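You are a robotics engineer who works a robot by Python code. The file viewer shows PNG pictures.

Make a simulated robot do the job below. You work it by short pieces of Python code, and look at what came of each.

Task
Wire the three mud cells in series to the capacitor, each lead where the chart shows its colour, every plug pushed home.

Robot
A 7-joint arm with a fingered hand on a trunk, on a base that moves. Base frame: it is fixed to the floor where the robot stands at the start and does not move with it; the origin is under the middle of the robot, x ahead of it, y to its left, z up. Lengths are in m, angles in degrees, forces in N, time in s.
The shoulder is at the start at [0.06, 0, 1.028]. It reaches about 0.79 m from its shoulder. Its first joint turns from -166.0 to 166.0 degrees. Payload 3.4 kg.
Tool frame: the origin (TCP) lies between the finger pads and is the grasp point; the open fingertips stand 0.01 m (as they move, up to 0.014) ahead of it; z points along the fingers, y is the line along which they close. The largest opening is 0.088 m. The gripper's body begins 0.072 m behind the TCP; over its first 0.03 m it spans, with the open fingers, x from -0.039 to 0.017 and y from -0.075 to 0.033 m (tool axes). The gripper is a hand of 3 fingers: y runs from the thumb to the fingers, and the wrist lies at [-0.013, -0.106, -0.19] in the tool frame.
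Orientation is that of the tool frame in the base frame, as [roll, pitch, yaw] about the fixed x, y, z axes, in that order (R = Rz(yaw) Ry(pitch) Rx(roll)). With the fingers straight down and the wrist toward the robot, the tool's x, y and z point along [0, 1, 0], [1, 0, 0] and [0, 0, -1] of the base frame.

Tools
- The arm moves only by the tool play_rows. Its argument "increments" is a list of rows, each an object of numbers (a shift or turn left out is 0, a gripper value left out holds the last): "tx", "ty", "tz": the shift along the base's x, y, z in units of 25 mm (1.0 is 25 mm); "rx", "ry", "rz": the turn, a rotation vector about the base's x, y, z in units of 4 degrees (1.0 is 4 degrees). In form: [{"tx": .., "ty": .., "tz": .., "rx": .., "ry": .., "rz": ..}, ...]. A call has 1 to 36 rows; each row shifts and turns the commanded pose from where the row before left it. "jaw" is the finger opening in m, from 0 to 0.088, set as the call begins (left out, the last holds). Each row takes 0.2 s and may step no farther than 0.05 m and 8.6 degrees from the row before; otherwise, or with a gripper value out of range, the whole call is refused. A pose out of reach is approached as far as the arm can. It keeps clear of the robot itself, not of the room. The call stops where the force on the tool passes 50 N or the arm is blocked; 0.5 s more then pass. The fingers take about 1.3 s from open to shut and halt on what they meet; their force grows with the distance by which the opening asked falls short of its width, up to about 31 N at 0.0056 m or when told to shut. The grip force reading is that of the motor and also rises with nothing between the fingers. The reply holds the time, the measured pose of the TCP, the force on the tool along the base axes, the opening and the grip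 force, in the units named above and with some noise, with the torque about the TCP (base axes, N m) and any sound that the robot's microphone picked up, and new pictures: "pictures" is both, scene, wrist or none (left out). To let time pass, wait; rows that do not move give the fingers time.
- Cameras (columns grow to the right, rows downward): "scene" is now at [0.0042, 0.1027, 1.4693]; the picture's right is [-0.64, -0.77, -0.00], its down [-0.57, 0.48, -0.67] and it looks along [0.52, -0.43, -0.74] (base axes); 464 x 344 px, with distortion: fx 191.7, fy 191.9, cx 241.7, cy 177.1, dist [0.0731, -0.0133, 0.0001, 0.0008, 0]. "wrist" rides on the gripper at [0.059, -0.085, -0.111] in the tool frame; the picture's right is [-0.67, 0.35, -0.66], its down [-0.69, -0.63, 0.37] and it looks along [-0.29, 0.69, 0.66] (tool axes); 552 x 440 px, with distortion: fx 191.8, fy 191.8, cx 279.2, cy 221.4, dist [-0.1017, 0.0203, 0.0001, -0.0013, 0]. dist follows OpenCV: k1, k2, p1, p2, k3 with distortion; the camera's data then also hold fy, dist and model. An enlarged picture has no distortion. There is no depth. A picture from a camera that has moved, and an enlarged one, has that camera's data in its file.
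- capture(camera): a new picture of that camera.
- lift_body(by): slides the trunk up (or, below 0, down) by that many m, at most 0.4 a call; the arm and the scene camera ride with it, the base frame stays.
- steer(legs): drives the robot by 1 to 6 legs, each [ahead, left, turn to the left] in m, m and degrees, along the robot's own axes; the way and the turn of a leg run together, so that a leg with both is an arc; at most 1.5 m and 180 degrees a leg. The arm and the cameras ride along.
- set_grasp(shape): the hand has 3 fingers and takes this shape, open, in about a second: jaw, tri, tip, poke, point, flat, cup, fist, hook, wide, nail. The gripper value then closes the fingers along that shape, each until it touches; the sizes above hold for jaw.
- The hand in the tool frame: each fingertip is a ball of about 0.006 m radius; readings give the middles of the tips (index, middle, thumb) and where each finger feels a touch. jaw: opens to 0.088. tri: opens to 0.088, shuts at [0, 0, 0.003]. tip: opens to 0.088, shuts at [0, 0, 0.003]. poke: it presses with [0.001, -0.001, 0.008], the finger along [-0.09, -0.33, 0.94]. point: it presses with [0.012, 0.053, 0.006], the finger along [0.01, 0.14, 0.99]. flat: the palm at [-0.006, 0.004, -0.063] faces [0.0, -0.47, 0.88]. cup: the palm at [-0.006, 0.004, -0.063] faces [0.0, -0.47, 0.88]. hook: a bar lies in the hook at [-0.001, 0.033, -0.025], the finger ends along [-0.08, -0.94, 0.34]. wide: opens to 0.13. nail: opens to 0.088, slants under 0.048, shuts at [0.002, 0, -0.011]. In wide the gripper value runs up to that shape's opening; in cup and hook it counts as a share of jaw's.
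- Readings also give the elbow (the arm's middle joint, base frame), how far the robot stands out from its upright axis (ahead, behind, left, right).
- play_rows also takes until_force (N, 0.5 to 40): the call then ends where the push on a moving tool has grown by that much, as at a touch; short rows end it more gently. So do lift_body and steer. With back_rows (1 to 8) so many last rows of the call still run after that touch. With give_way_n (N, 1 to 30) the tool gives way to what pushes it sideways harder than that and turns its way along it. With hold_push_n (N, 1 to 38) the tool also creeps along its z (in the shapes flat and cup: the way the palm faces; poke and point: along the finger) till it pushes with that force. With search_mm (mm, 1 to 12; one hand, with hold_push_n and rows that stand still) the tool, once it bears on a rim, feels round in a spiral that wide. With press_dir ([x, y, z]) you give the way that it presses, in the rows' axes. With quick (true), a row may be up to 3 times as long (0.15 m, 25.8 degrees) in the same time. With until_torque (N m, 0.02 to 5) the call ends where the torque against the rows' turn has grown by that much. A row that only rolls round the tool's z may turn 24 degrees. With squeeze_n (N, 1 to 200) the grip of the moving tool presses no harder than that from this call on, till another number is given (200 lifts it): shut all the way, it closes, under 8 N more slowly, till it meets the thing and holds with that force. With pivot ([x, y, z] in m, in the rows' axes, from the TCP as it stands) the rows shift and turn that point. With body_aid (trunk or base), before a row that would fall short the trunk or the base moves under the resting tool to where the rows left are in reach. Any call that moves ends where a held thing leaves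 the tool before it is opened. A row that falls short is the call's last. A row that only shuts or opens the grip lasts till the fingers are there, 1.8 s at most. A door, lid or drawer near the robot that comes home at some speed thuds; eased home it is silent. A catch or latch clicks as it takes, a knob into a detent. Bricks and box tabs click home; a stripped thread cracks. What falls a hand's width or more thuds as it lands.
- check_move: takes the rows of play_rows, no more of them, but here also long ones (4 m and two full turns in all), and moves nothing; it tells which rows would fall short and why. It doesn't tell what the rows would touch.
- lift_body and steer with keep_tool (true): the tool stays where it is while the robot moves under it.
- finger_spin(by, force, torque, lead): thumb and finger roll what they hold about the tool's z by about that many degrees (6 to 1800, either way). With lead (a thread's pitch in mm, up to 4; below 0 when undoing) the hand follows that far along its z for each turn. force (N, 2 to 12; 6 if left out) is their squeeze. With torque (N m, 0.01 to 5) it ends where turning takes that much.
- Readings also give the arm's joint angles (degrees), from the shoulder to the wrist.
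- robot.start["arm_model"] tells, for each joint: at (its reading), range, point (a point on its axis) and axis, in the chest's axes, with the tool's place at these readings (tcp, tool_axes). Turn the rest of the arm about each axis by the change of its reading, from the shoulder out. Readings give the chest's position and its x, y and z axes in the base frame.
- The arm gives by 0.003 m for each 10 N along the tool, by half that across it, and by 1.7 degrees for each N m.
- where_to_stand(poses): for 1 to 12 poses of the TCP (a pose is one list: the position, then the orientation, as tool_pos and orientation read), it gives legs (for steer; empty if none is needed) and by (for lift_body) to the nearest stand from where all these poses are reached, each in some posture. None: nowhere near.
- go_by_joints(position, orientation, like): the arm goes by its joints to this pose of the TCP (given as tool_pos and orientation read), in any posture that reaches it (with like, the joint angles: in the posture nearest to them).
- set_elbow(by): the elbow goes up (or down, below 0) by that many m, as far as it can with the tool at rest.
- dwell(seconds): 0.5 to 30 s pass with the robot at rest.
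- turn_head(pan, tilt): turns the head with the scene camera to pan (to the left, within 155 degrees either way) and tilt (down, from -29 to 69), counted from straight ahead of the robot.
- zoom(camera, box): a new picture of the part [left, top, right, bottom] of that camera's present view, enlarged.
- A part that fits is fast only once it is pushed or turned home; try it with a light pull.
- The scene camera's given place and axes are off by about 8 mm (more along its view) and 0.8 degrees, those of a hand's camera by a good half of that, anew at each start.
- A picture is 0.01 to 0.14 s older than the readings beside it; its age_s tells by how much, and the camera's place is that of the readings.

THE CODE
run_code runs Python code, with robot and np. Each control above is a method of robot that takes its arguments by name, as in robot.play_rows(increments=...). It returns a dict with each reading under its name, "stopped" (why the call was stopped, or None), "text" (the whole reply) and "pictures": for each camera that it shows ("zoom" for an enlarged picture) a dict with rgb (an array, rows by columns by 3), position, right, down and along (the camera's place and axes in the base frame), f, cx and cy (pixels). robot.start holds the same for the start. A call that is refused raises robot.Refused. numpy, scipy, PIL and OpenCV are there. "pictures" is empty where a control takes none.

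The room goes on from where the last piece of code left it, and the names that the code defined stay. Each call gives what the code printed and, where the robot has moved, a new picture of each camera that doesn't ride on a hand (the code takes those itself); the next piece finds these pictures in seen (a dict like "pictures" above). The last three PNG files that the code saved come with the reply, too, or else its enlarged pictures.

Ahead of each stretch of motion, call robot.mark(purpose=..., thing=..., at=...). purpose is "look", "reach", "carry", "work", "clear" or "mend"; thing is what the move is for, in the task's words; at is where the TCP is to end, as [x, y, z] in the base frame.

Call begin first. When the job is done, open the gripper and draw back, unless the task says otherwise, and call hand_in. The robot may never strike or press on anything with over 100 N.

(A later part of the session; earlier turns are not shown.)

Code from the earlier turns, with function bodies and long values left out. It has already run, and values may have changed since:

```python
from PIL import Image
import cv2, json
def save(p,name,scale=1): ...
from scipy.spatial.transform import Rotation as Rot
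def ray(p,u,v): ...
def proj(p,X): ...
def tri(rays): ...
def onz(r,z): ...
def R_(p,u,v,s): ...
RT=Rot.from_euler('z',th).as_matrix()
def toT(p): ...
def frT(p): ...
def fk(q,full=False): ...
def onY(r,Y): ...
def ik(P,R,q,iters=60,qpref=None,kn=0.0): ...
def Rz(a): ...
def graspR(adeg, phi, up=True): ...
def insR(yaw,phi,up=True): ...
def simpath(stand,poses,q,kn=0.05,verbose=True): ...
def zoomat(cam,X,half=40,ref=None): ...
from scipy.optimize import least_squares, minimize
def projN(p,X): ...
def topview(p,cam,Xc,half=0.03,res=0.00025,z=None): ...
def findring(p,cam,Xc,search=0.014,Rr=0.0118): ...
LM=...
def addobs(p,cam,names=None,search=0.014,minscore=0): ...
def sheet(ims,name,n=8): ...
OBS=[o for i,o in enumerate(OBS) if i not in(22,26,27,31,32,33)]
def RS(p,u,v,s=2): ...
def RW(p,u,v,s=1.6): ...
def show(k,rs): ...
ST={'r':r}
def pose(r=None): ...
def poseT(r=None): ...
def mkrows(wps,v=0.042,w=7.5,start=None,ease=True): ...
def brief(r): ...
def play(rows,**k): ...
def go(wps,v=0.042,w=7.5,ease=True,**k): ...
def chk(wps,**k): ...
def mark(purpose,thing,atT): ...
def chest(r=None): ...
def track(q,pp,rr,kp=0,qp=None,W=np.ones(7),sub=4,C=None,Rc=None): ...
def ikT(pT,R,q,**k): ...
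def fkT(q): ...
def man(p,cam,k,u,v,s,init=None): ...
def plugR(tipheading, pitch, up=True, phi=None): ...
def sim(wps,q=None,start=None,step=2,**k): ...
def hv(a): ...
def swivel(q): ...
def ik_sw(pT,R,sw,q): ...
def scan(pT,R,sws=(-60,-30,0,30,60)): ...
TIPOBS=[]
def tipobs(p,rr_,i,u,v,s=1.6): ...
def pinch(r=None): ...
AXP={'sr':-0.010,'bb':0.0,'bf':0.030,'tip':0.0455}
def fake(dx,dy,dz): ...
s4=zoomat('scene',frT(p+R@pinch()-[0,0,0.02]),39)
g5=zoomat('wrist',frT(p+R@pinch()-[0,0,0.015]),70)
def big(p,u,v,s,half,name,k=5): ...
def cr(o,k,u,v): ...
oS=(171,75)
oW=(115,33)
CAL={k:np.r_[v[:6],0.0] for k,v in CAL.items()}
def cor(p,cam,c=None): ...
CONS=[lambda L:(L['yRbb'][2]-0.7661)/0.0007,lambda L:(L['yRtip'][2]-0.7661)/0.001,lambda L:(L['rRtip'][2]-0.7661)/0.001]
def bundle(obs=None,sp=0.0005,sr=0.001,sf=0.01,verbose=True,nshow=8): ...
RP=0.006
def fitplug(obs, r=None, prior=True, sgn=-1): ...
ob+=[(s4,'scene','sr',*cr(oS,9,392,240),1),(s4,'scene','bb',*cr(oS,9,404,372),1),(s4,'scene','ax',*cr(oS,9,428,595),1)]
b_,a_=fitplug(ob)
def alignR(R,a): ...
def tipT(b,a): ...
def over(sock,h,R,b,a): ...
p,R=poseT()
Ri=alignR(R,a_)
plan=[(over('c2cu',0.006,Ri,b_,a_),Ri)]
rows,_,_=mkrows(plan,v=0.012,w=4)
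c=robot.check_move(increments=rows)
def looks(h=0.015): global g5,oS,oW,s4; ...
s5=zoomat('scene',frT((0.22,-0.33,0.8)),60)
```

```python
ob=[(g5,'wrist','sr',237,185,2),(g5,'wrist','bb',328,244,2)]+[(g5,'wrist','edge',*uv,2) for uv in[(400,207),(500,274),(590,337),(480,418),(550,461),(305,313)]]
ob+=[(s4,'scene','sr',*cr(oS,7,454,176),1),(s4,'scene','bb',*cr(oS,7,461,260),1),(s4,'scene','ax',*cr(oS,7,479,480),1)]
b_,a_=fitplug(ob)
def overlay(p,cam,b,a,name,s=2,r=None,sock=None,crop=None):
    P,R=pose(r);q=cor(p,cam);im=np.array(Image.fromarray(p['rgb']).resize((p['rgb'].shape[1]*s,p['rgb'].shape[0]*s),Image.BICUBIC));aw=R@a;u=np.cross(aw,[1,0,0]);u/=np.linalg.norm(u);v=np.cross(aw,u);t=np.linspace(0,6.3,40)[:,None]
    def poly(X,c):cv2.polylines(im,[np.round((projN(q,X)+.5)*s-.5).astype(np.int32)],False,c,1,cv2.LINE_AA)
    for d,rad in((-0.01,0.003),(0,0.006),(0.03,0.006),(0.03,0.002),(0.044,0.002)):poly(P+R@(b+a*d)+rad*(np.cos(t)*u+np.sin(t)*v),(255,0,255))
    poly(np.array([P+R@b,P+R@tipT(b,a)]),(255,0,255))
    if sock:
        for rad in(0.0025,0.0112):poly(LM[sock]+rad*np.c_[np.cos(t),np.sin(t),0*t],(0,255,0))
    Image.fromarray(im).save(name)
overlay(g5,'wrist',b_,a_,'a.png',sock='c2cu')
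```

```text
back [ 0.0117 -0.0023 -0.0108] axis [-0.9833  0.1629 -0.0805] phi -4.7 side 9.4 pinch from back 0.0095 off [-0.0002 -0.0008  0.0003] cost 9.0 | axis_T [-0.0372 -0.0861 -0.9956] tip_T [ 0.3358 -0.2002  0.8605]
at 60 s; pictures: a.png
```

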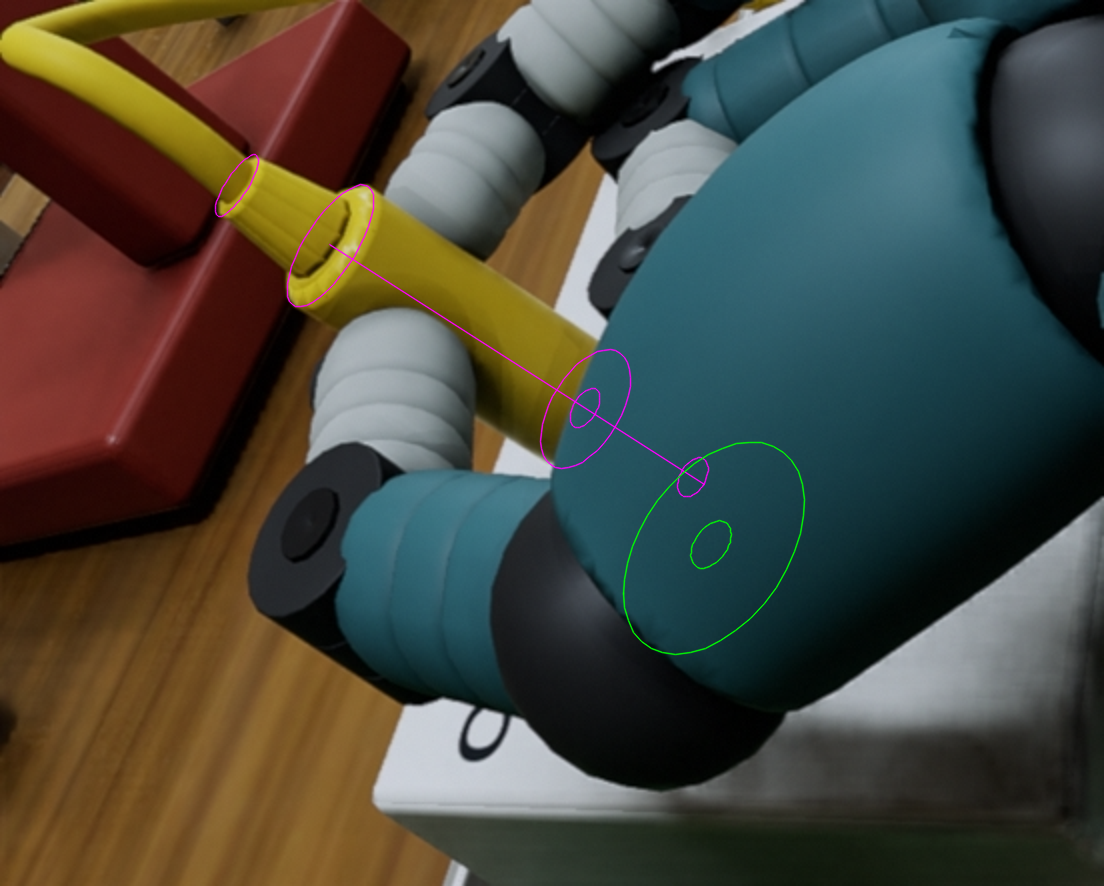

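```python
p,R=poseT();Ri=Rot.from_rotvec([0.075,0,0]).as_matrix()@R;print(Ri@a_)
mark('work','yellow plug into cell 2 copper',over('c2cu',-0.0155,Ri,b_,a_))
r=go([(over('c2cu',0.003,Ri,b_,a_),Ri)],v=0.004,w=2.5,ease=False)
r=go([(over('c2cu',-0.008,Ri,b_,a_),Ri)],v=0.0015,ease=False,until_force=2.5)
p,R=poseT();print('tip-socket',p+R@tipT(b_,a_)-toT(LM['c2cu']))
looks();overlay(g5,'wrist',b_,a_,'a.png',sock='c2cu')
```

```text
[-0.0372 -0.0113 -0.9992]
t 60.5 stop None TCP_T [ 0.3487 -0.1967  0.8937] F_T [-0.  -0.8 -0.2] tq [-0.02, -0.01, 0.01] w 0.0054 gf 14.5
 q [-53.2, 114.0, -113.4, 64.6, 55.2, 29.7, 163.9] elbowT [-0.16  -0.117  0.861] chest z 0.9526 tips [[0.0031, 0.0072, -0.0112], [-0.0073, -0.0019, -0.0487], [0.002, -0.0109, -0.0121]]
 > touch: [[0.0026, 0.0048, -0.0113], -, [0.0013, -0.0082, -0.0123]]
 > joints allow a turn about the tool's z of: [350.0, -10.0]
t 62.2 stop stopped in row 6: the force on the tool changed by as much as was asked; the commanded pose now lies on the row's line, as far along as the tool got TCP_T [ 0.3503 -0.1954  0.8892] F_T [ 0.5 -0.1  1.5] tq [0.02, 0.02, 0.01] w 0.0045 gf 18.7
 q [-52.6, 114.3, -113.8, 63.6, 54.8, 30.1, 165.1] elbowT [-0.16  -0.114  0.861] chest z 0.9526 tips [[0.0031, 0.0072, -0.0112], [-0.0073, -0.0019, -0.0487], [0.002, -0.0109, -0.0121]]
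 > touch: [[0.0039, 0.0039, -0.0095], -, [0.0034, -0.0078, -0.0107]]
 > joints allow a turn about the tool's z of: [340.0, -10.0]
 > stopped in row 6: the force on the tool changed by as much as was asked; the commanded pose now lies on the row's line, as far along as the tool got
tip-socket [-0.0005  0.     -0.001 ]
b.png origin 148 91 k 7
at 62 s; pictures: scene, b.png, a.png
```

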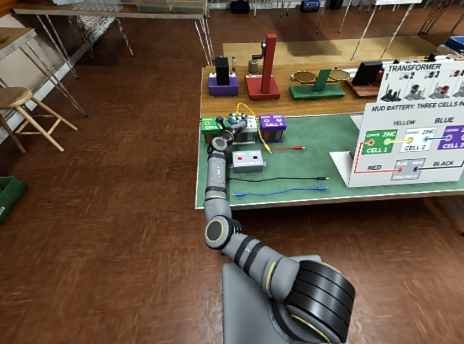

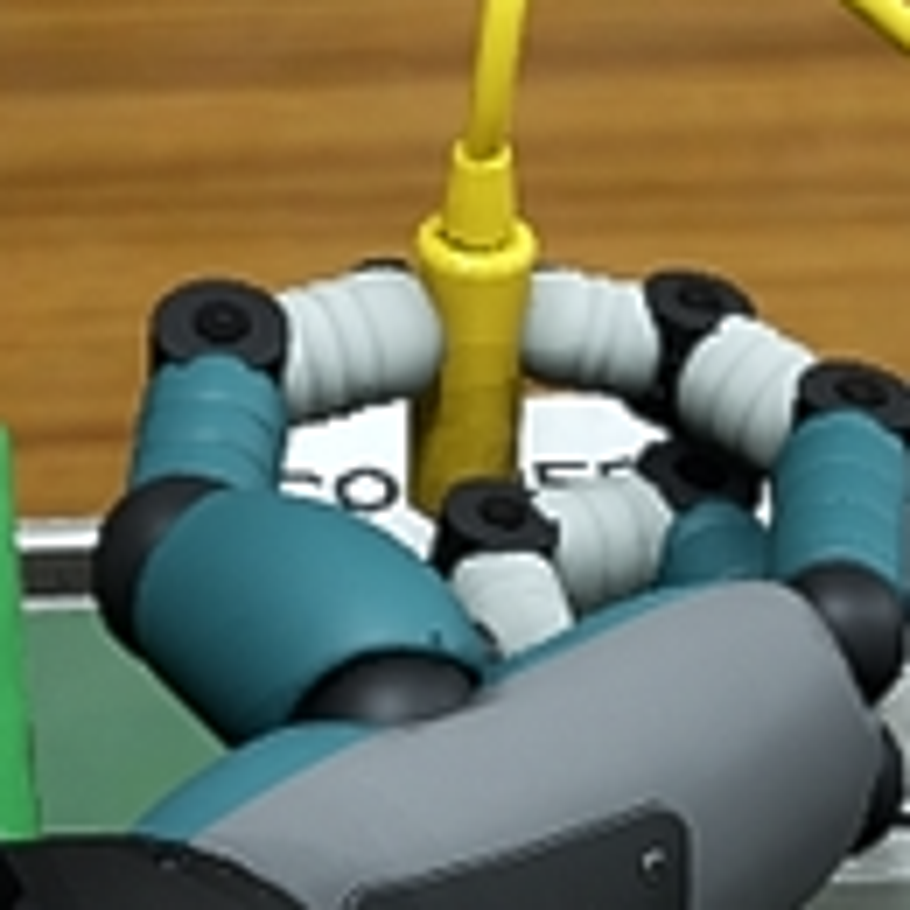

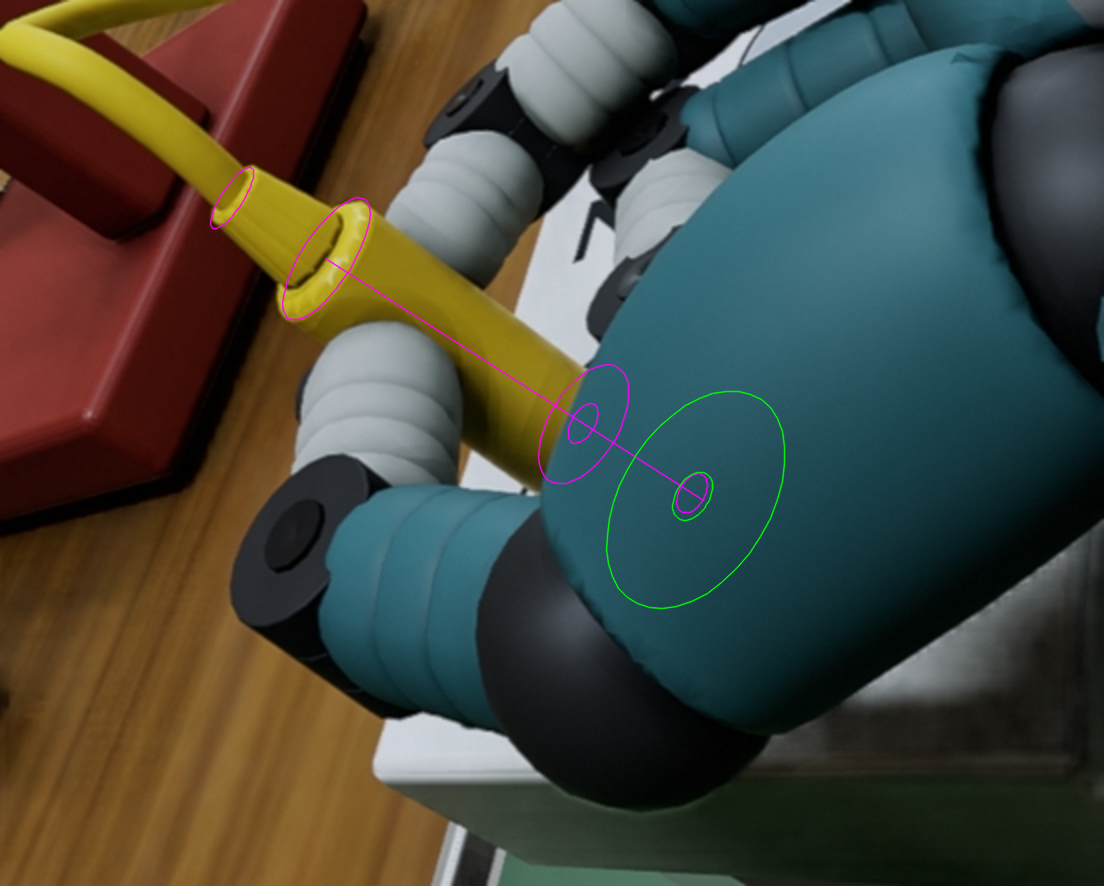

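```python
ob=[(g5,'wrist','sr',230,197,2),(g5,'wrist','bb',323,259,2)]+[(g5,'wrist','edge',*uv,2) for uv in[(400,228),(500,303),(585,369),(466,442),(535,490),(297,326)]]
ob+=[(s4,'scene','sr',*cr(oS,7,483,153),1),(s4,'scene','bb',*cr(oS,7,477,240),1),(s4,'scene','ax',*cr(oS,7,464,470),1)]
b_,a_=fitplug(ob);print(toT(LM['c2cu']));overlay(g5,'wrist',b_,a_,'a.png',sock='c2cu');overlay(s4,'scene',b_,a_,'b.png',s=6,sock='c2cu')
im=Image.open('b.png');im.crop((oS[0]*6,oS[1]*6,oS[0]*6+780,oS[1]*6+780)).save('b.png')
```

```text
back [ 0.0114 -0.0019 -0.0099] axis [-0.9909  0.1019 -0.0878] phi -5.1 side 5.9 pinch from back 0.0089 off [-0.     -0.0008 -0.0009] cost 8.0 | axis_T [-0.0551  0.0485 -0.9973] tip_T [ 0.3375 -0.1941  0.855 ]
[ 0.3376 -0.1966  0.8562]
at 62 s; pictures: a.png, b.png
```

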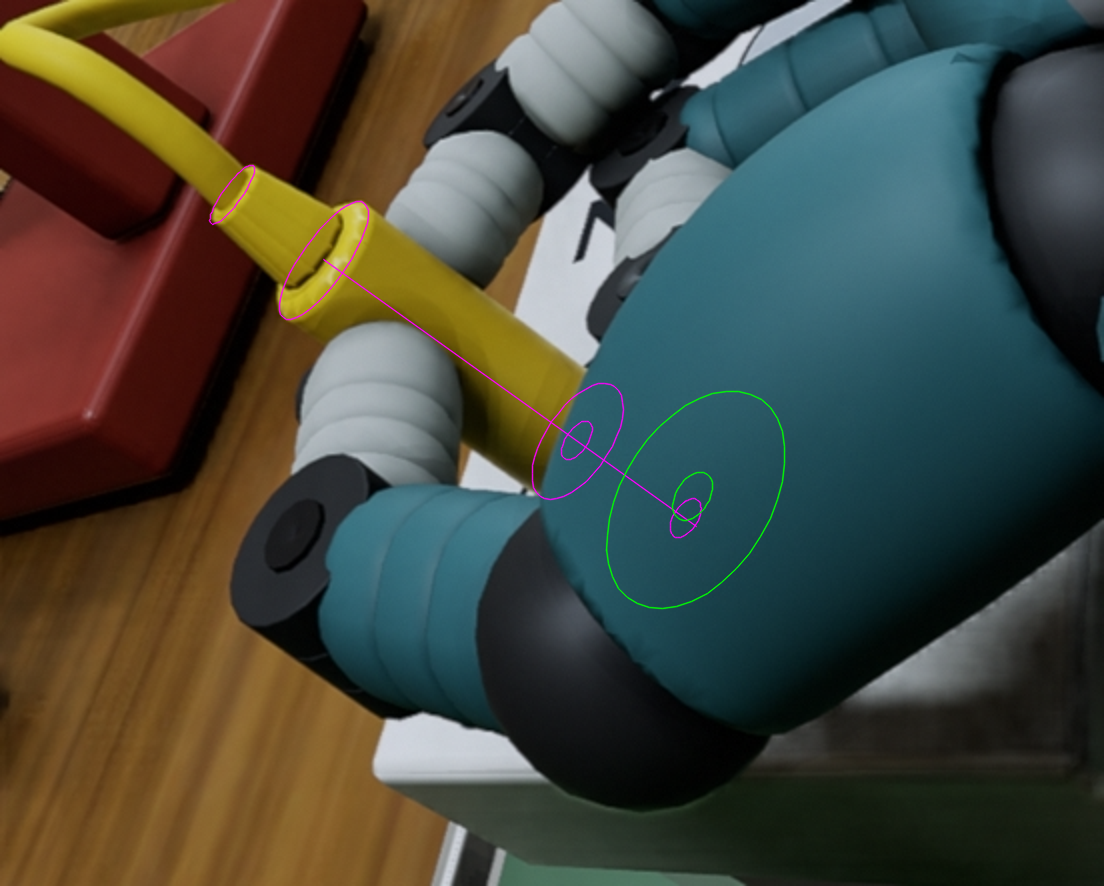

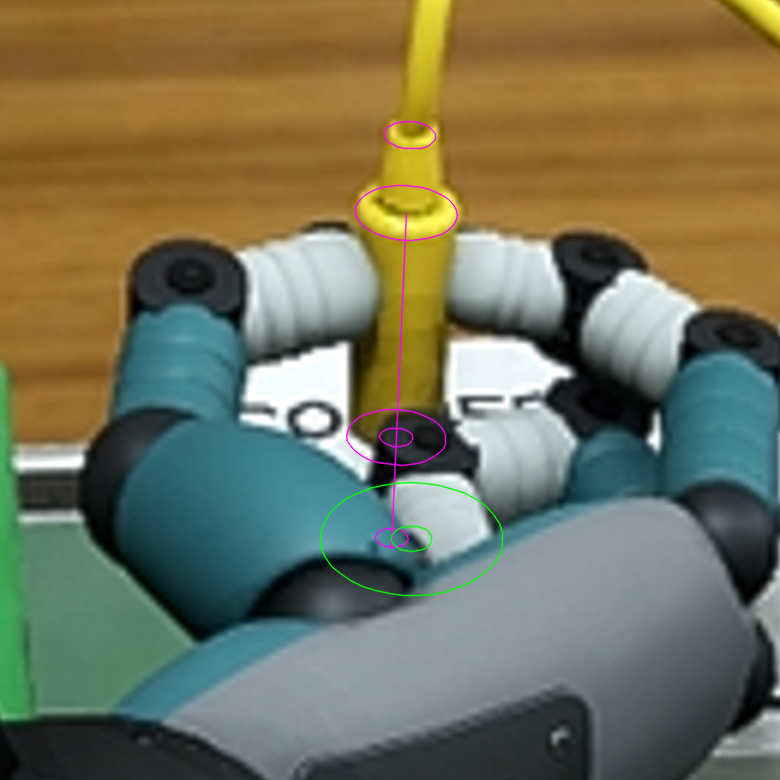

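```python
def nudge(d,**k):
    d=RT@np.array(d,float)/0.025;return dict(tx=float(d[0]),ty=float(d[1]),tz=float(d[2]),**k)
r=play([nudge([0,-0.001,0.0025]),nudge([0,-0.0015,0])])
r=play([nudge([0,0,-0.0015])]*7,until_force=3.0)
p,R=poseT();print('tip-socket',p+R@tipT(b_,a_)-toT(LM['c2cu']))
looks();overlay(g5,'wrist',b_,a_,'a.png',sock='c2cu')
```

```text
t 63.8 stop None TCP_T [ 0.3518 -0.1987  0.892 ] F_T [-0.1 -0.  -0.8] tq [0.03, 0.0, -0.01] w 0.0045 gf 14.2
 q [-52.6, 114.0, -113.3, 64.2, 55.0, 29.5, 164.3] elbowT [-0.159 -0.114  0.859] chest z 0.9526 tips [[0.0041, 0.0068, -0.01], [-0.0063, -0.0012, -0.0498], [0.0017, -0.0115, -0.0115]]
 > touch: [[0.0032, 0.0035, -0.0109], -, [0.0017, -0.0073, -0.0106]]
 > joints allow a turn about the tool's z of: [350.0, -10.0]
t 65.9 stop stopped in row 7: the force on the tool changed by as much as was asked; the commanded pose now lies on the row's line, as far along as the tool got TCP_T [ 0.3501 -0.1994  0.8838] F_T [ 0.2 -0.8  0.8] tq [-0.04, 0.01, 0.01] w 0.0045 gf 23.2
 q [-52.7, 115.0, -113.3, 64.1, 54.8, 29.5, 165.4] elbowT [-0.159 -0.118  0.856] chest z 0.9525 tips [[0.0034, 0.0071, -0.0095], [-0.0066, -0.0024, -0.049], [0.0029, -0.0105, -0.0126]]
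 > touch: [[0.003, 0.004, -0.0094], -, [0.0028, -0.0073, -0.0108]]
 > joints allow a turn about the tool's z of: [340.0, -10.0]
 > stopped in row 7: the force on the tool changed by as much as was asked; the commanded pose now lies on the row's line, as far along as the tool got
tip-socket [-0.0004 -0.0015 -0.0066]
b.png origin 148 91 k 7
at 66 s; pictures: scene, b.png, a.png
```

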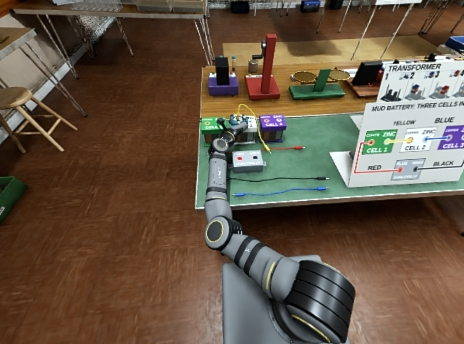

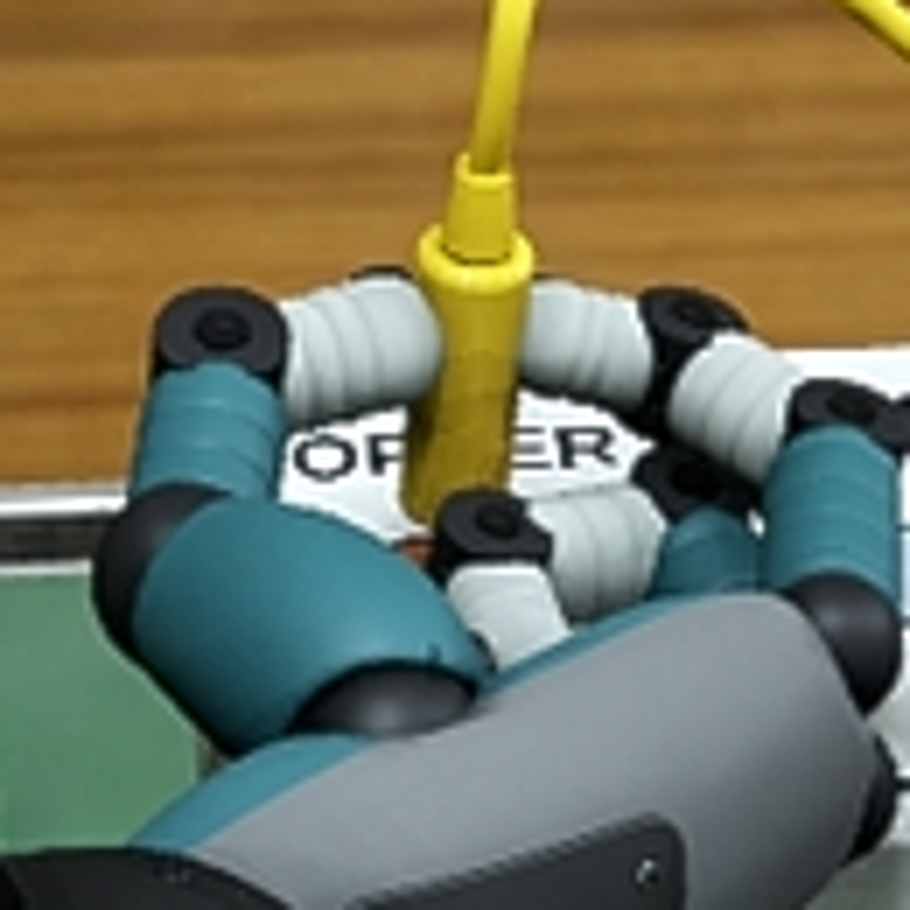

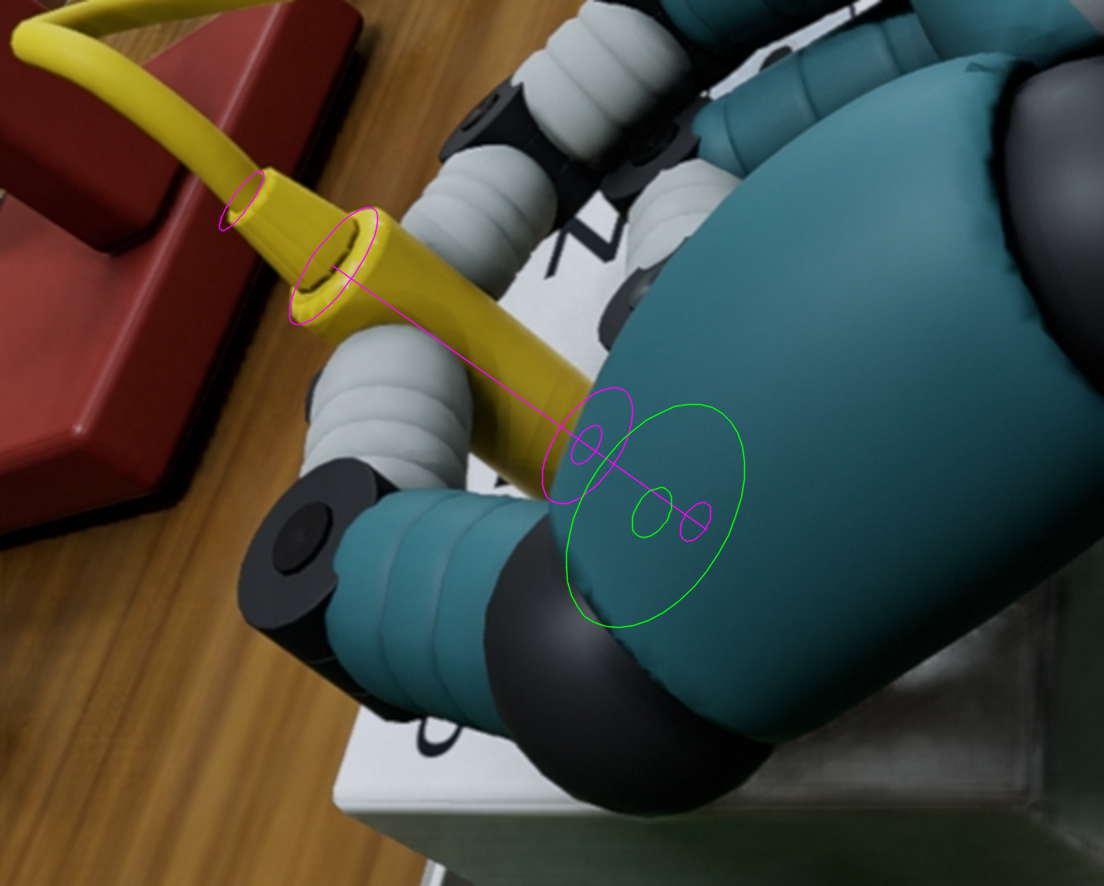

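```python
p,R=poseT();pm=pinch();S=toT(LM['c2cu']);print(p+R@pm-S)
R2=Rot.from_rotvec(np.radians(-12)*R[:,1]).as_matrix()@R
if R2[2,2]>R[2,2]:R2=Rot.from_rotvec(np.radians(12)*R[:,1]).as_matrix()@R
print(R2[:,2])
r=go([(S+[0,0,0.028]-R2@pm,R2)],v=0.002,w=2.5,ease=False,until_force=12)
p,R=poseT();print('pinch-socket',p+R@pinch()-S)
r=play([nudge([0,0,-0.0015])]*8,until_force=12)
p,R=poseT();print('pinch-socket',p+R@pinch()-S)
looks()
```

```text
[ 0.0012 -0.0027  0.0306]
[ 0.9778  0.1251 -0.1684]
t 67.5 stop None TCP_T [ 0.3484 -0.1964  0.8803] F_T [ 3.5 -2.5  1.6] tq [-0.09, 0.0, 0.03] w 0.004 gf 31.1
 q [-56.0, 104.1, -102.0, 66.7, 57.4, 28.1, 143.4] elbowT [-0.159 -0.1    0.896] chest z 0.9526 tips [[0.0034, 0.0071, -0.0095], [-0.0066, -0.0024, -0.049], [0.0017, -0.0099, -0.0125]]
 > touch: [[0.0015, 0.0032, -0.0093], -, [0.0019, -0.0072, -0.012]]
 > joints allow a turn about the tool's z of: [360.0, -30.0]
pinch-socket [ 0.0003 -0.0001  0.0286]
t 69.7 stop None TCP_T [ 0.3492 -0.198   0.8702] F_T [ 2.6 -1.9  7.9] tq [-0.05, 0.08, 0.03] w 0.0042 gf 30.8
 q [-55.8, 105.2, -102.0, 66.3, 57.1, 28.0, 144.8] elbowT [-0.163 -0.104  0.894] chest z 0.9522 tips [[0.0034, 0.0071, -0.0095], [-0.0066, -0.0024, -0.049], [0.0029, -0.0101, -0.012]]
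 > touch: [[0.0025, 0.0039, -0.009], -, [0.0025, -0.0069, -0.0113]]
 > joints allow a turn about the tool's z of: [360.0, -20.0]
 > heard: snap
pinch-socket [ 0.0014 -0.0017  0.019 ]
b.png origin 149 91 k 7
at 70 s; pictures: scene, a.png, b.png
```

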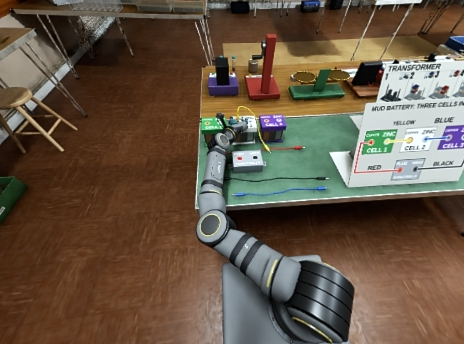

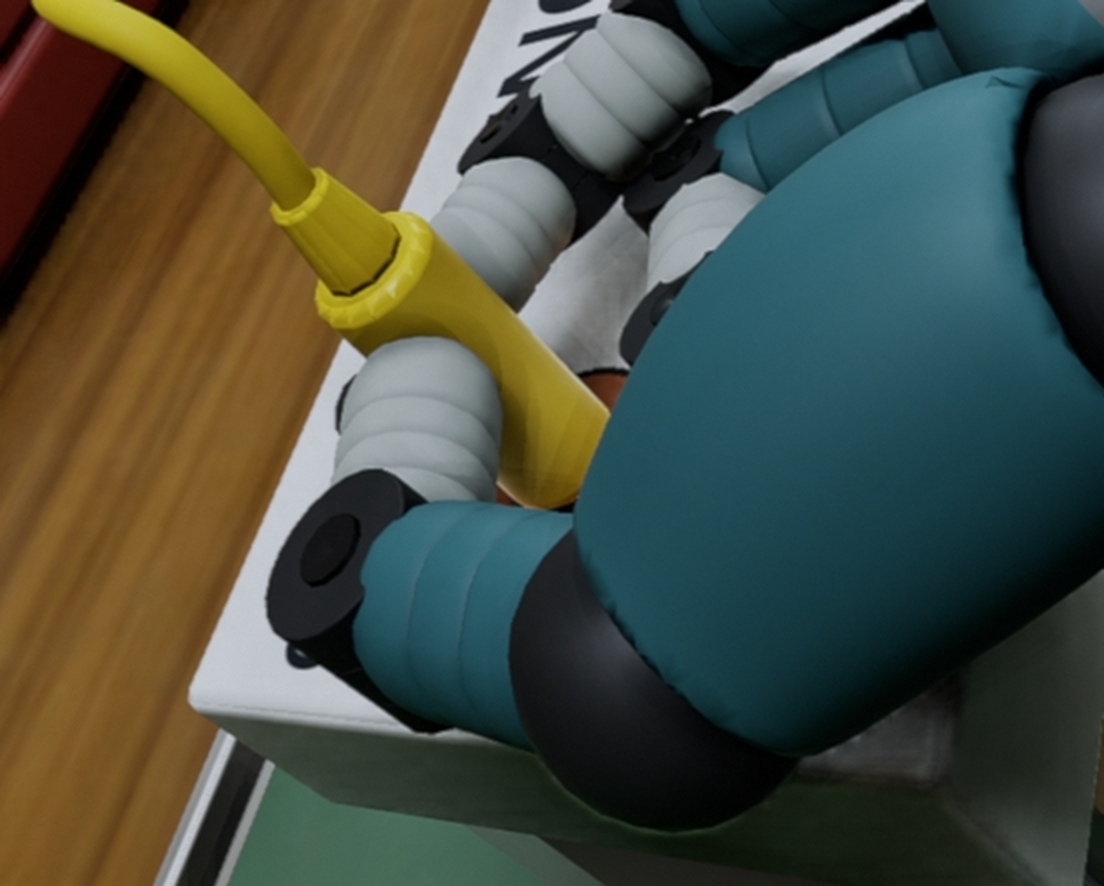

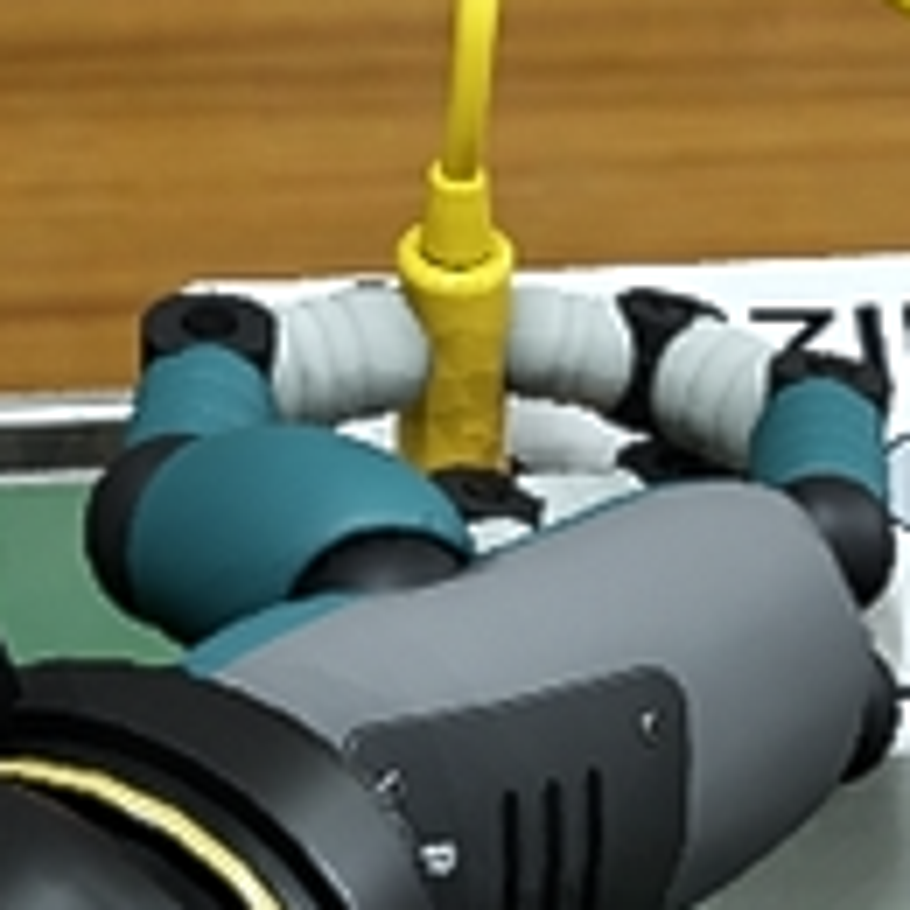

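```python
r=play([nudge([-0.0003,0.0003,0.0012])]*3+[{},{}])
p,R=poseT();print('pinch-socket',p+R@pinch()-S)
```

```text
t 70.8 stop None TCP_T [ 0.3483 -0.1951  0.8718] F_T [ 3.2 -3.9  2.9] tq [-0.04, 0.0, 0.02] w 0.0045 gf 31.0
 q [-56.0, 105.0, -101.9, 66.5, 57.1, 28.1, 144.6] elbowT [-0.164 -0.098  0.894] chest z 0.9533 tips [[0.0034, 0.0071, -0.0095], [-0.0066, -0.0024, -0.049], [0.002, -0.0096, -0.0123]]
 > mean force: [1.66, -4.21, 3.42]
 > touch: [[0.0016, 0.0044, -0.009], -, [0.0014, -0.0071, -0.0116]]
 > joints allow a turn about the tool's z of: [360.0, -20.0]
pinch-socket [0.0004 0.0011 0.0202]
at 71 s; pictures: scene
```

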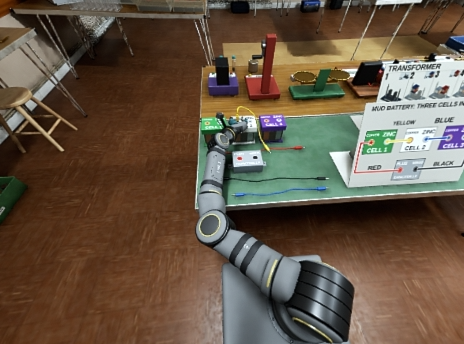

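```python
r=play([nudge([0.0002,-0.0004,0.001])]*4+[{},{}])
p,R=poseT();print('pinch-socket',p+R@pinch()-S)
```

```text
t 72.1 stop None TCP_T [ 0.349  -0.1965  0.8715] F_T [ 1.  -1.  -5.2] tq [-0.09, -0.08, -0.02] w 0.0048 gf 31.6
 q [-55.8, 104.7, -101.9, 66.4, 57.1, 28.1, 144.4] elbowT [-0.162 -0.102  0.894] chest z 0.9525 tips [[0.0034, 0.0071, -0.0095], [-0.0066, -0.0024, -0.049], [0.0008, -0.0097, -0.0113]]
 > mean force: [0.53, -1.74, -4.43]
 > touch: [[0.0019, 0.0043, -0.0088], -, [0.0024, -0.0077, -0.0113]]
 > joints allow a turn about the tool's z of: [360.0, -30.0]
pinch-socket [ 0.0014 -0.0002  0.0193]
at 72 s; pictures: scene
```

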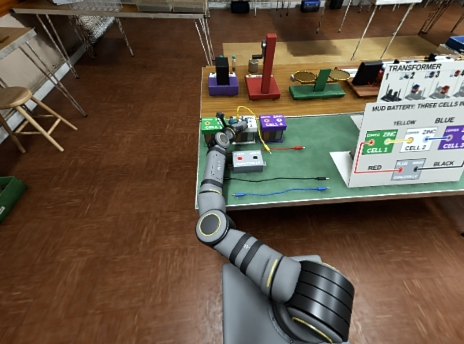

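```python
t1=zoomat('scene',frT((0.26,-0.325,0.77)),39);u,v=projN(cor(t1,'scene'),frT((0.26,-0.325,0.77)));big(t1,u,v,1,65,'a.png',7);oT=(int(u)-65,int(v)-65)
def gridview(p,cam,cT,half,name,res=0.0002):
    im,P=topview(p,cam,frT(cT),half=half,res=res);n=im.shape[0]//2
    for gx in np.arange(np.ceil((cT[0]-half)/0.02)*0.02,cT[0]+half,0.02):
        y=int(round(n-(gx-cT[0])/res));cv2.line(im,(0,y),(14,y),(255,255,255),1);cv2.putText(im,f'{gx:.2f}',(16,y+4),0,0.45,(255,255,255),1)
    for gy in np.arange(np.ceil((cT[1]-half)/0.02)*0.02,cT[1]+half,0.02):
        x=int(round(n-(gy-cT[1])/res));cv2.line(im,(x,0),(x,14),(255,255,255),1);cv2.putText(im,f'{gy:.2f}',(x-20,28),0,0.45,(255,255,255),1)
    Image.fromarray(im).save(name)
    return lambda u,v:np.array([cT[0]-(v-n)*res,cT[1]-(u-n)*res,cT[2]])
gv=gridview(t1,'scene',(0.25,-0.325,0.768),0.08,'b.png')
```

```text
a.png origin 151 96 k 7
at 72 s; pictures: a.png, b.png
```

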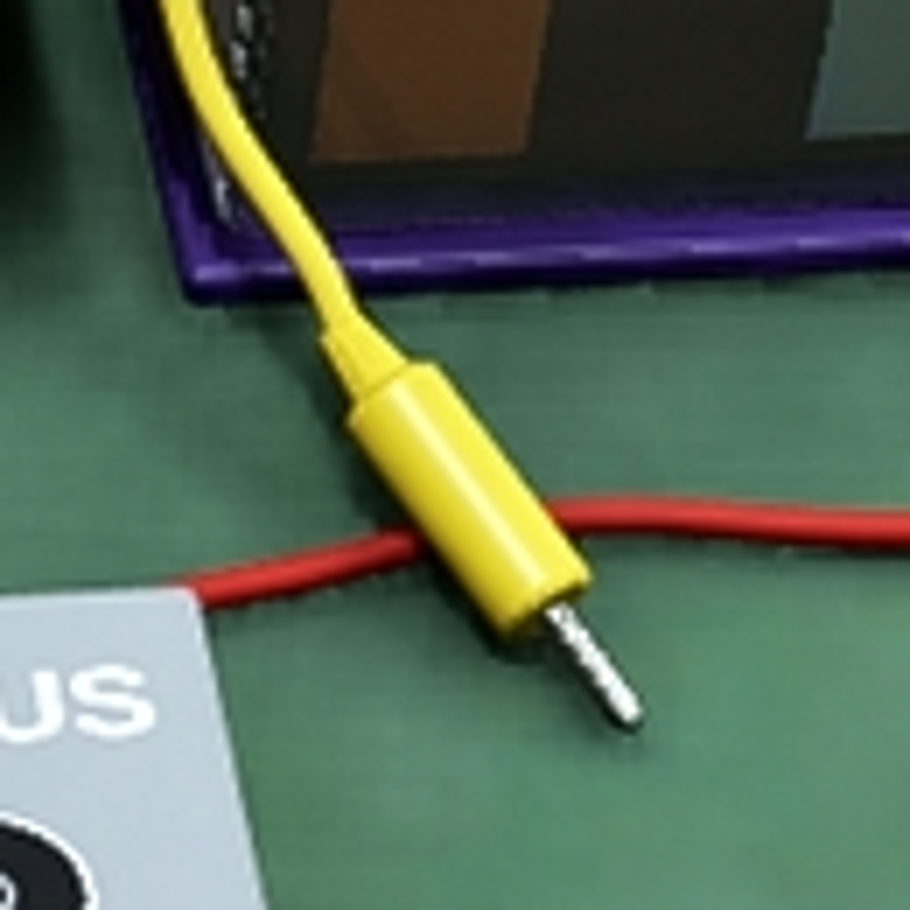

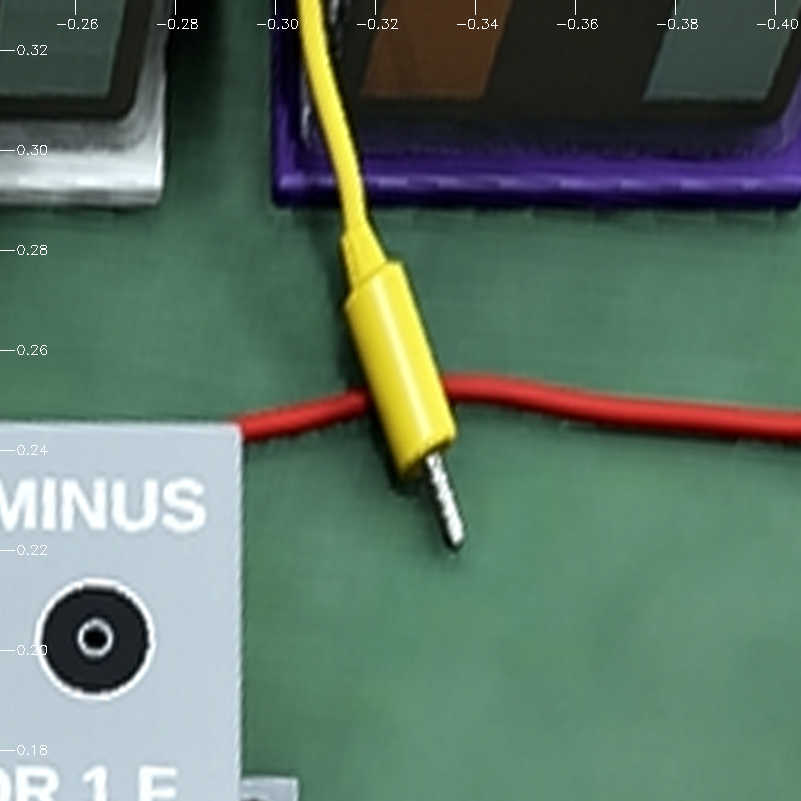

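```python
def fitfree(obs,init,tipz=None,flat=False):
    cs=[(cor(p,c),c,k,np.array([(u+.5)/s-.5,(v+.5)/s-.5])) for p,c,k,u,v,s in obs]
    def unpack(x):return x[:3],np.array([np.cos(x[3])*np.cos(x[4]),np.sin(x[3])*np.cos(x[4]),-np.sin(x[4])])
    def f(x):
        b,a=unpack(x);o=[]
        for q,c,k,uv in cs:
            sg=0.0003 if c=='wrist' else 0.0005;sh=np.zeros(3) if c=='wrist' else x[5:8]
            if k in AXP:
                X=frT(b+a*AXP[k])+sh;dist=np.linalg.norm(X-q['position']);o+=list((projN(q,X)-uv)/q['f']*dist/(1.5*sg))
            else:
                oo,d=ray(q,*uv);n=np.cross(d,RT@a);n/=np.linalg.norm(n);dd=(frT(b)+sh-oo)@n
                o+=[(abs(dd)-RP)/sg if k=='edge' else dd/sg]
        o+=list(x[5:8]/0.001)
        if tipz:o+=[((b+a*0.044)[2]-tipz)/0.001]
        if flat:o+=[(b[2]-0.766)/0.0005,x[4]/0.01]
        return o
    s=least_squares(f,np.r_[init[:3],np.radians(init[3]),0.05,0,0,0],x_scale=[.001,.001,.001,.1,.1,.001,.001,.001]);b,a=unpack(s.x)
    print('back',b,'heading',round(np.degrees(s.x[3]),1),'pitch',round(np.degrees(s.x[4]),1),'tip',b+a*AXP['tip'],'cost',round(2*s.cost,1))
    return b,a,np.degrees(s.x[3]),np.degrees(s.x[4])
obS=[(t1,'scene',k,*cr(oT,7,*uv),1) for k,uv in {'sr':(343,328),'bb':(392,394),'bf':(548,601),'tip':(634,723)}.items()]
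fb,fa,fh,fp=fitfree(obS,(0.266,-0.32,0.775,-160),tipz=0.7625)
PM=np.array([0.0022,-0.0005,-0.0113])
Rg=graspR(fh,-8);Gp=fb+0.009*fa
p,R=poseT()
plan=[(p-0.03*R[:,2]+[0,0,0.004],R),((0.265,-0.235,0.89),graspR(-168,-50)),(Gp+[-0.02,0,0.05]-Rg@PM,Rg)]
sim(plan);chk(plan+[(Gp-Rg@PM,Rg)])
print('camera at grasp',Gp+Rg@(np.array([0.059,-0.085,-0.111])-PM))
```

```text
back [ 0.2663 -0.3179  0.7742] heading -152.1 pitch 15.4 tip [ 0.2275 -0.3384  0.7621] cost 1.7
0 [-60 104 -99  73  58  26 141] tcp [ 0.33 -0.2   0.88] err 0 el [-0.18 -0.09  0.9 ] wr [ 0.14 -0.12  0.91]
2 [-69  97 -92  87  60  20 126] tcp [ 0.3  -0.21  0.88] err 0 el [-0.2  -0.06  0.92] wr [ 0.1  -0.13  0.93]
4 [-70  82 -85  93  57  19 104] tcp [ 0.28 -0.22  0.89] err 0 el [-0.21 -0.06  0.99] wr [ 0.09 -0.14  0.96]
6 [-68  71 -83  93  51  25  87] tcp [ 0.26 -0.24  0.89] err 0 el [-0.21 -0.07  1.03] wr [ 0.09 -0.16  1.  ]
8 [-63  65 -80  90  45  32  75] tcp [ 0.25 -0.25  0.88] err 0 el [-0.19 -0.09  1.06] wr [ 0.1  -0.18  1.02]
10 [-58  63 -77  87  42  37  65] tcp [ 0.24 -0.28  0.86] err 0 el [-0.18 -0.11  1.07] wr [ 0.12 -0.21  1.02]
12 [-50  63 -72  82  39  41  56] tcp [ 0.24 -0.3   0.83] err 0 el [-0.15 -0.13  1.06] wr [ 0.14 -0.23  1.01]
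14 [-45  65 -69  78  38  45  51] tcp [ 0.24 -0.32  0.81] err 0 el [-0.14 -0.14  1.05] wr [ 0.15 -0.25  1.  ]
18 every row is in reach
fingertips at the last pose, as now bent (base frame): [[0.567, -0.408, 0.773], [0.551, -0.4, 0.81], [0.564, -0.391, 0.775]]
camera at grasp [ 0.2565 -0.2274  0.8784]
at 72 s; pictures: scene
```

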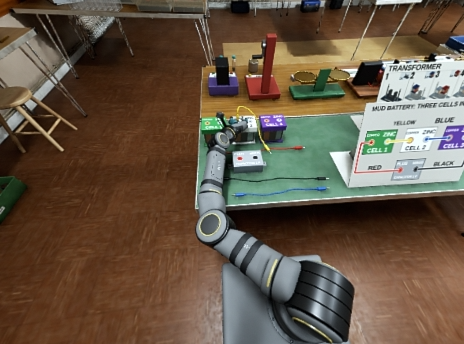

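```python
Rg=graspR(fh,-4)
mark('clear','yellow plug in cell 2 copper',p-0.03*R[:,2])
r=play([{}],jaw=0.026)
mark('reach','yellow lead, second plug',Gp-Rg@PM)
p,R=poseT()
plan=[(p-0.03*R[:,2]+[0,0,0.004],R),((0.265,-0.235,0.89),graspR(-168,-50)),(Gp+[-0.014,0,0.035]-Rg@PM,Rg)]
r=go(plan)
g1=zoomat('wrist',frT(Gp),50);save(g1,'a.png',2)
t2=zoomat('scene',frT((0.30,-0.26,0.83)),50);save(t2,'b.png',2)
for k in AXP:print(k,projN(cor(g1,'wrist'),frT(fb+fa*AXP[k]))*2)
```

```text
t 73.9 stop None TCP_T [ 0.3483 -0.197   0.8742] F_T [-0.3  1.   0.2] tq [-0.01, 0.01, -0.02] w 0.0274 gf 0.1
 q [-55.8, 104.6, -101.8, 66.4, 57.1, 28.1, 144.4] elbowT [-0.163 -0.099  0.894] chest z 0.9527 tips [[0.0012, 0.0202, -0.0097], [-0.0072, -0.0027, -0.0406], [0.0007, -0.0206, -0.0118]]
 > mean force: [0.13, -0.55, -1.22]
 > joints allow a turn about the tool's z of: [360.0, -30.0]
t 77.7 stop None TCP_T [ 0.2418 -0.3232  0.7969] F_T [ 0.2  0.3 -0.9] tq [0.02, 0.02, 0.01] w 0.0272 gf 0.1
 q [-41.4, 69.2, -68.4, 70.6, 35.9, 49.3, 53.5] elbowT [-0.125 -0.151  1.036] chest z 0.9538 tips [[0.0018, 0.0188, -0.0097], [-0.007, -0.0043, -0.0402], [0.0009, -0.0189, -0.0116]]
 > joints allow a turn about the tool's z of: [30.0, -140.0]
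sr [433.0757 256.0589]
bb [506.9838 342.4503]
bf [708.898  578.4686]
tip [802.9728 688.4331]
at 78 s; pictures: scene, a.png, b.png
```

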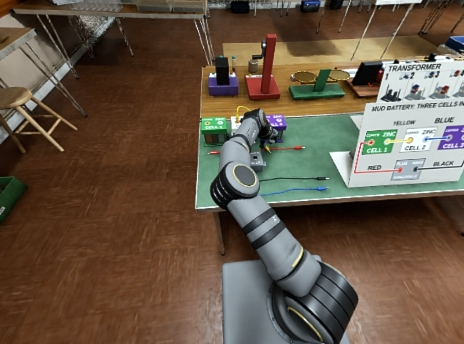

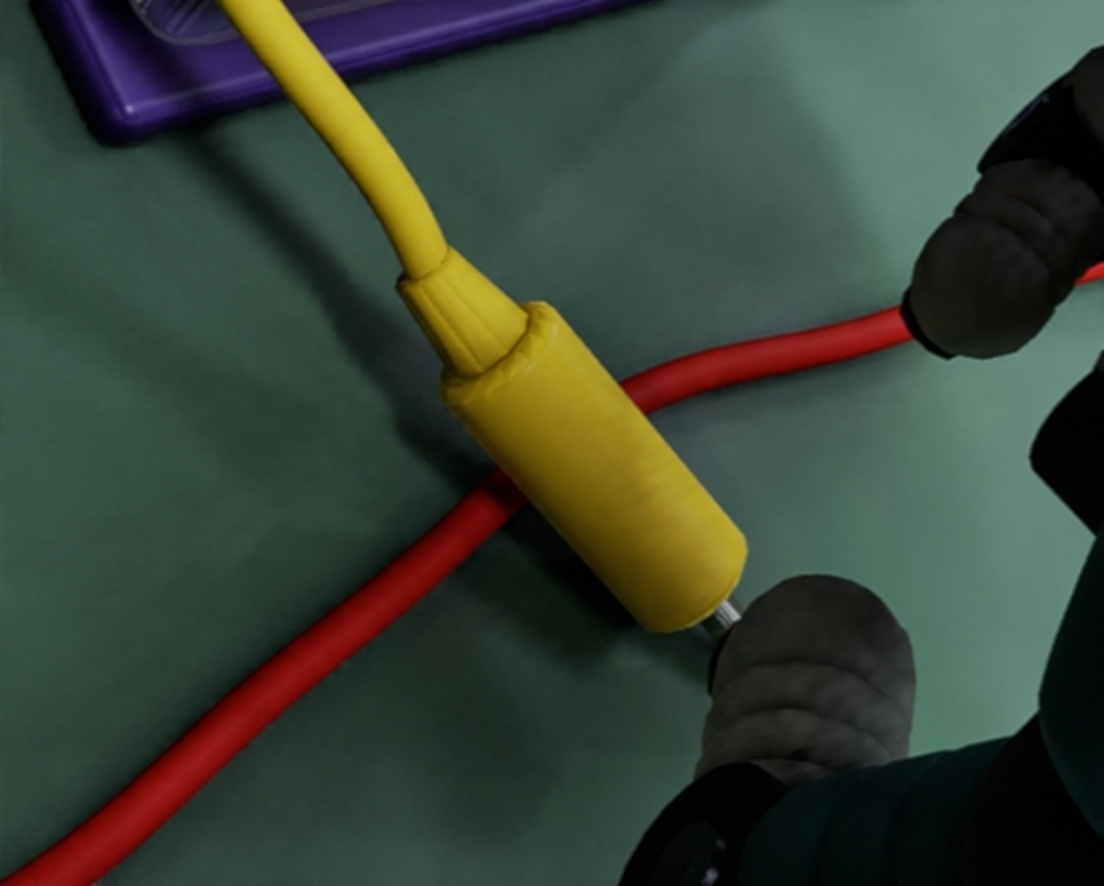

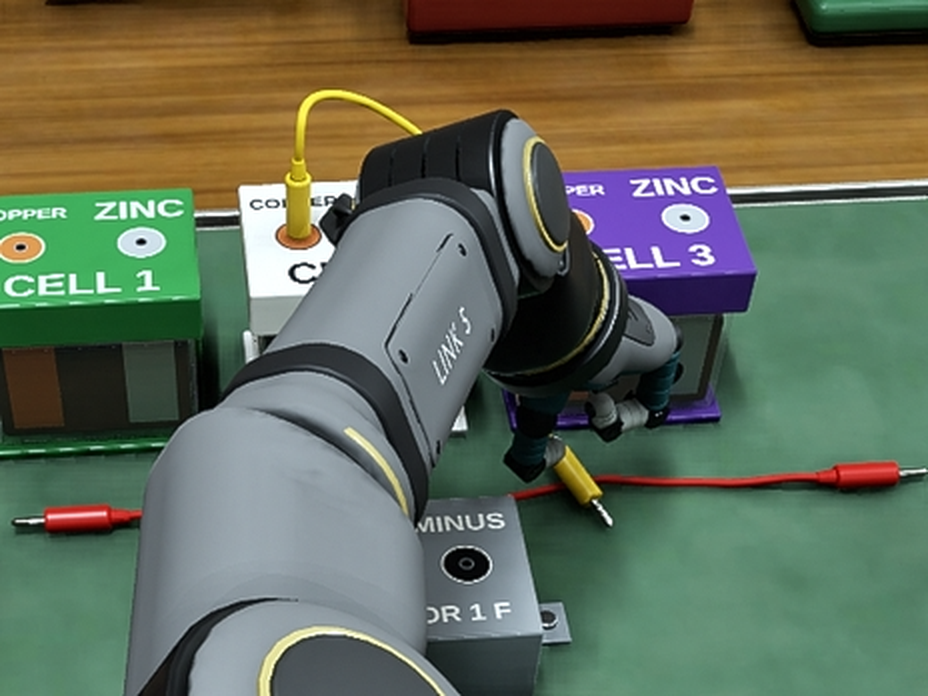

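```python
obW=[(g1,'wrist',k,*uv,2) for k,uv in {'sr':(424,265),'bb':(491,347),'bf':(695,582)}.items()]+[(g1,'wrist','edge',*uv,2) for uv in[(580,338),(735,520),(470,435),(640,622)]]
fb,fa,fh,fp=fitfree(obS+obW,(0.266,-0.32,0.775,-152),tipz=0.7625)
Gp=fb+0.009*fa;Rg=graspR(fh,-4);print(Gp)
PM=np.array([0.002,-0.0005,-0.0112])
r=go([(Gp+[-0.002,0,0.014]-Rg@PM,Rg),(Gp-Rg@PM,Rg)],v=0.008,until_force=3)
p,R=poseT();print('pinch-G',p+R@PM-Gp)
g1=zoomat('wrist',frT(Gp),50);save(g1,'a.png',2)
```

```text
back [ 0.2663 -0.3167  0.7738] heading -151.6 pitch 15.7 tip [ 0.2278 -0.3376  0.7615] cost 5.2
[ 0.2587 -0.3208  0.7714]
t 80.0 stop None TCP_T [ 0.2592 -0.3214  0.7578] F_T [ 0.6 -0.7 -0.2] tq [-0.02, 0.03, 0.0] w 0.0272 gf 0.0
 q [-37.3, 74.7, -65.7, 64.3, 36.7, 47.9, 56.3] elbowT [-0.109 -0.163  1.008] chest z 0.9538 tips [[0.0018, 0.0188, -0.0097], [-0.007, -0.0043, -0.0402], [0.0009, -0.0189, -0.0116]]
 > joints allow a turn about the tool's z of: [30.0, -130.0]
pinch-G [ 0.0013  0.0004 -0.0022]
at 80 s; pictures: scene, a.png
```

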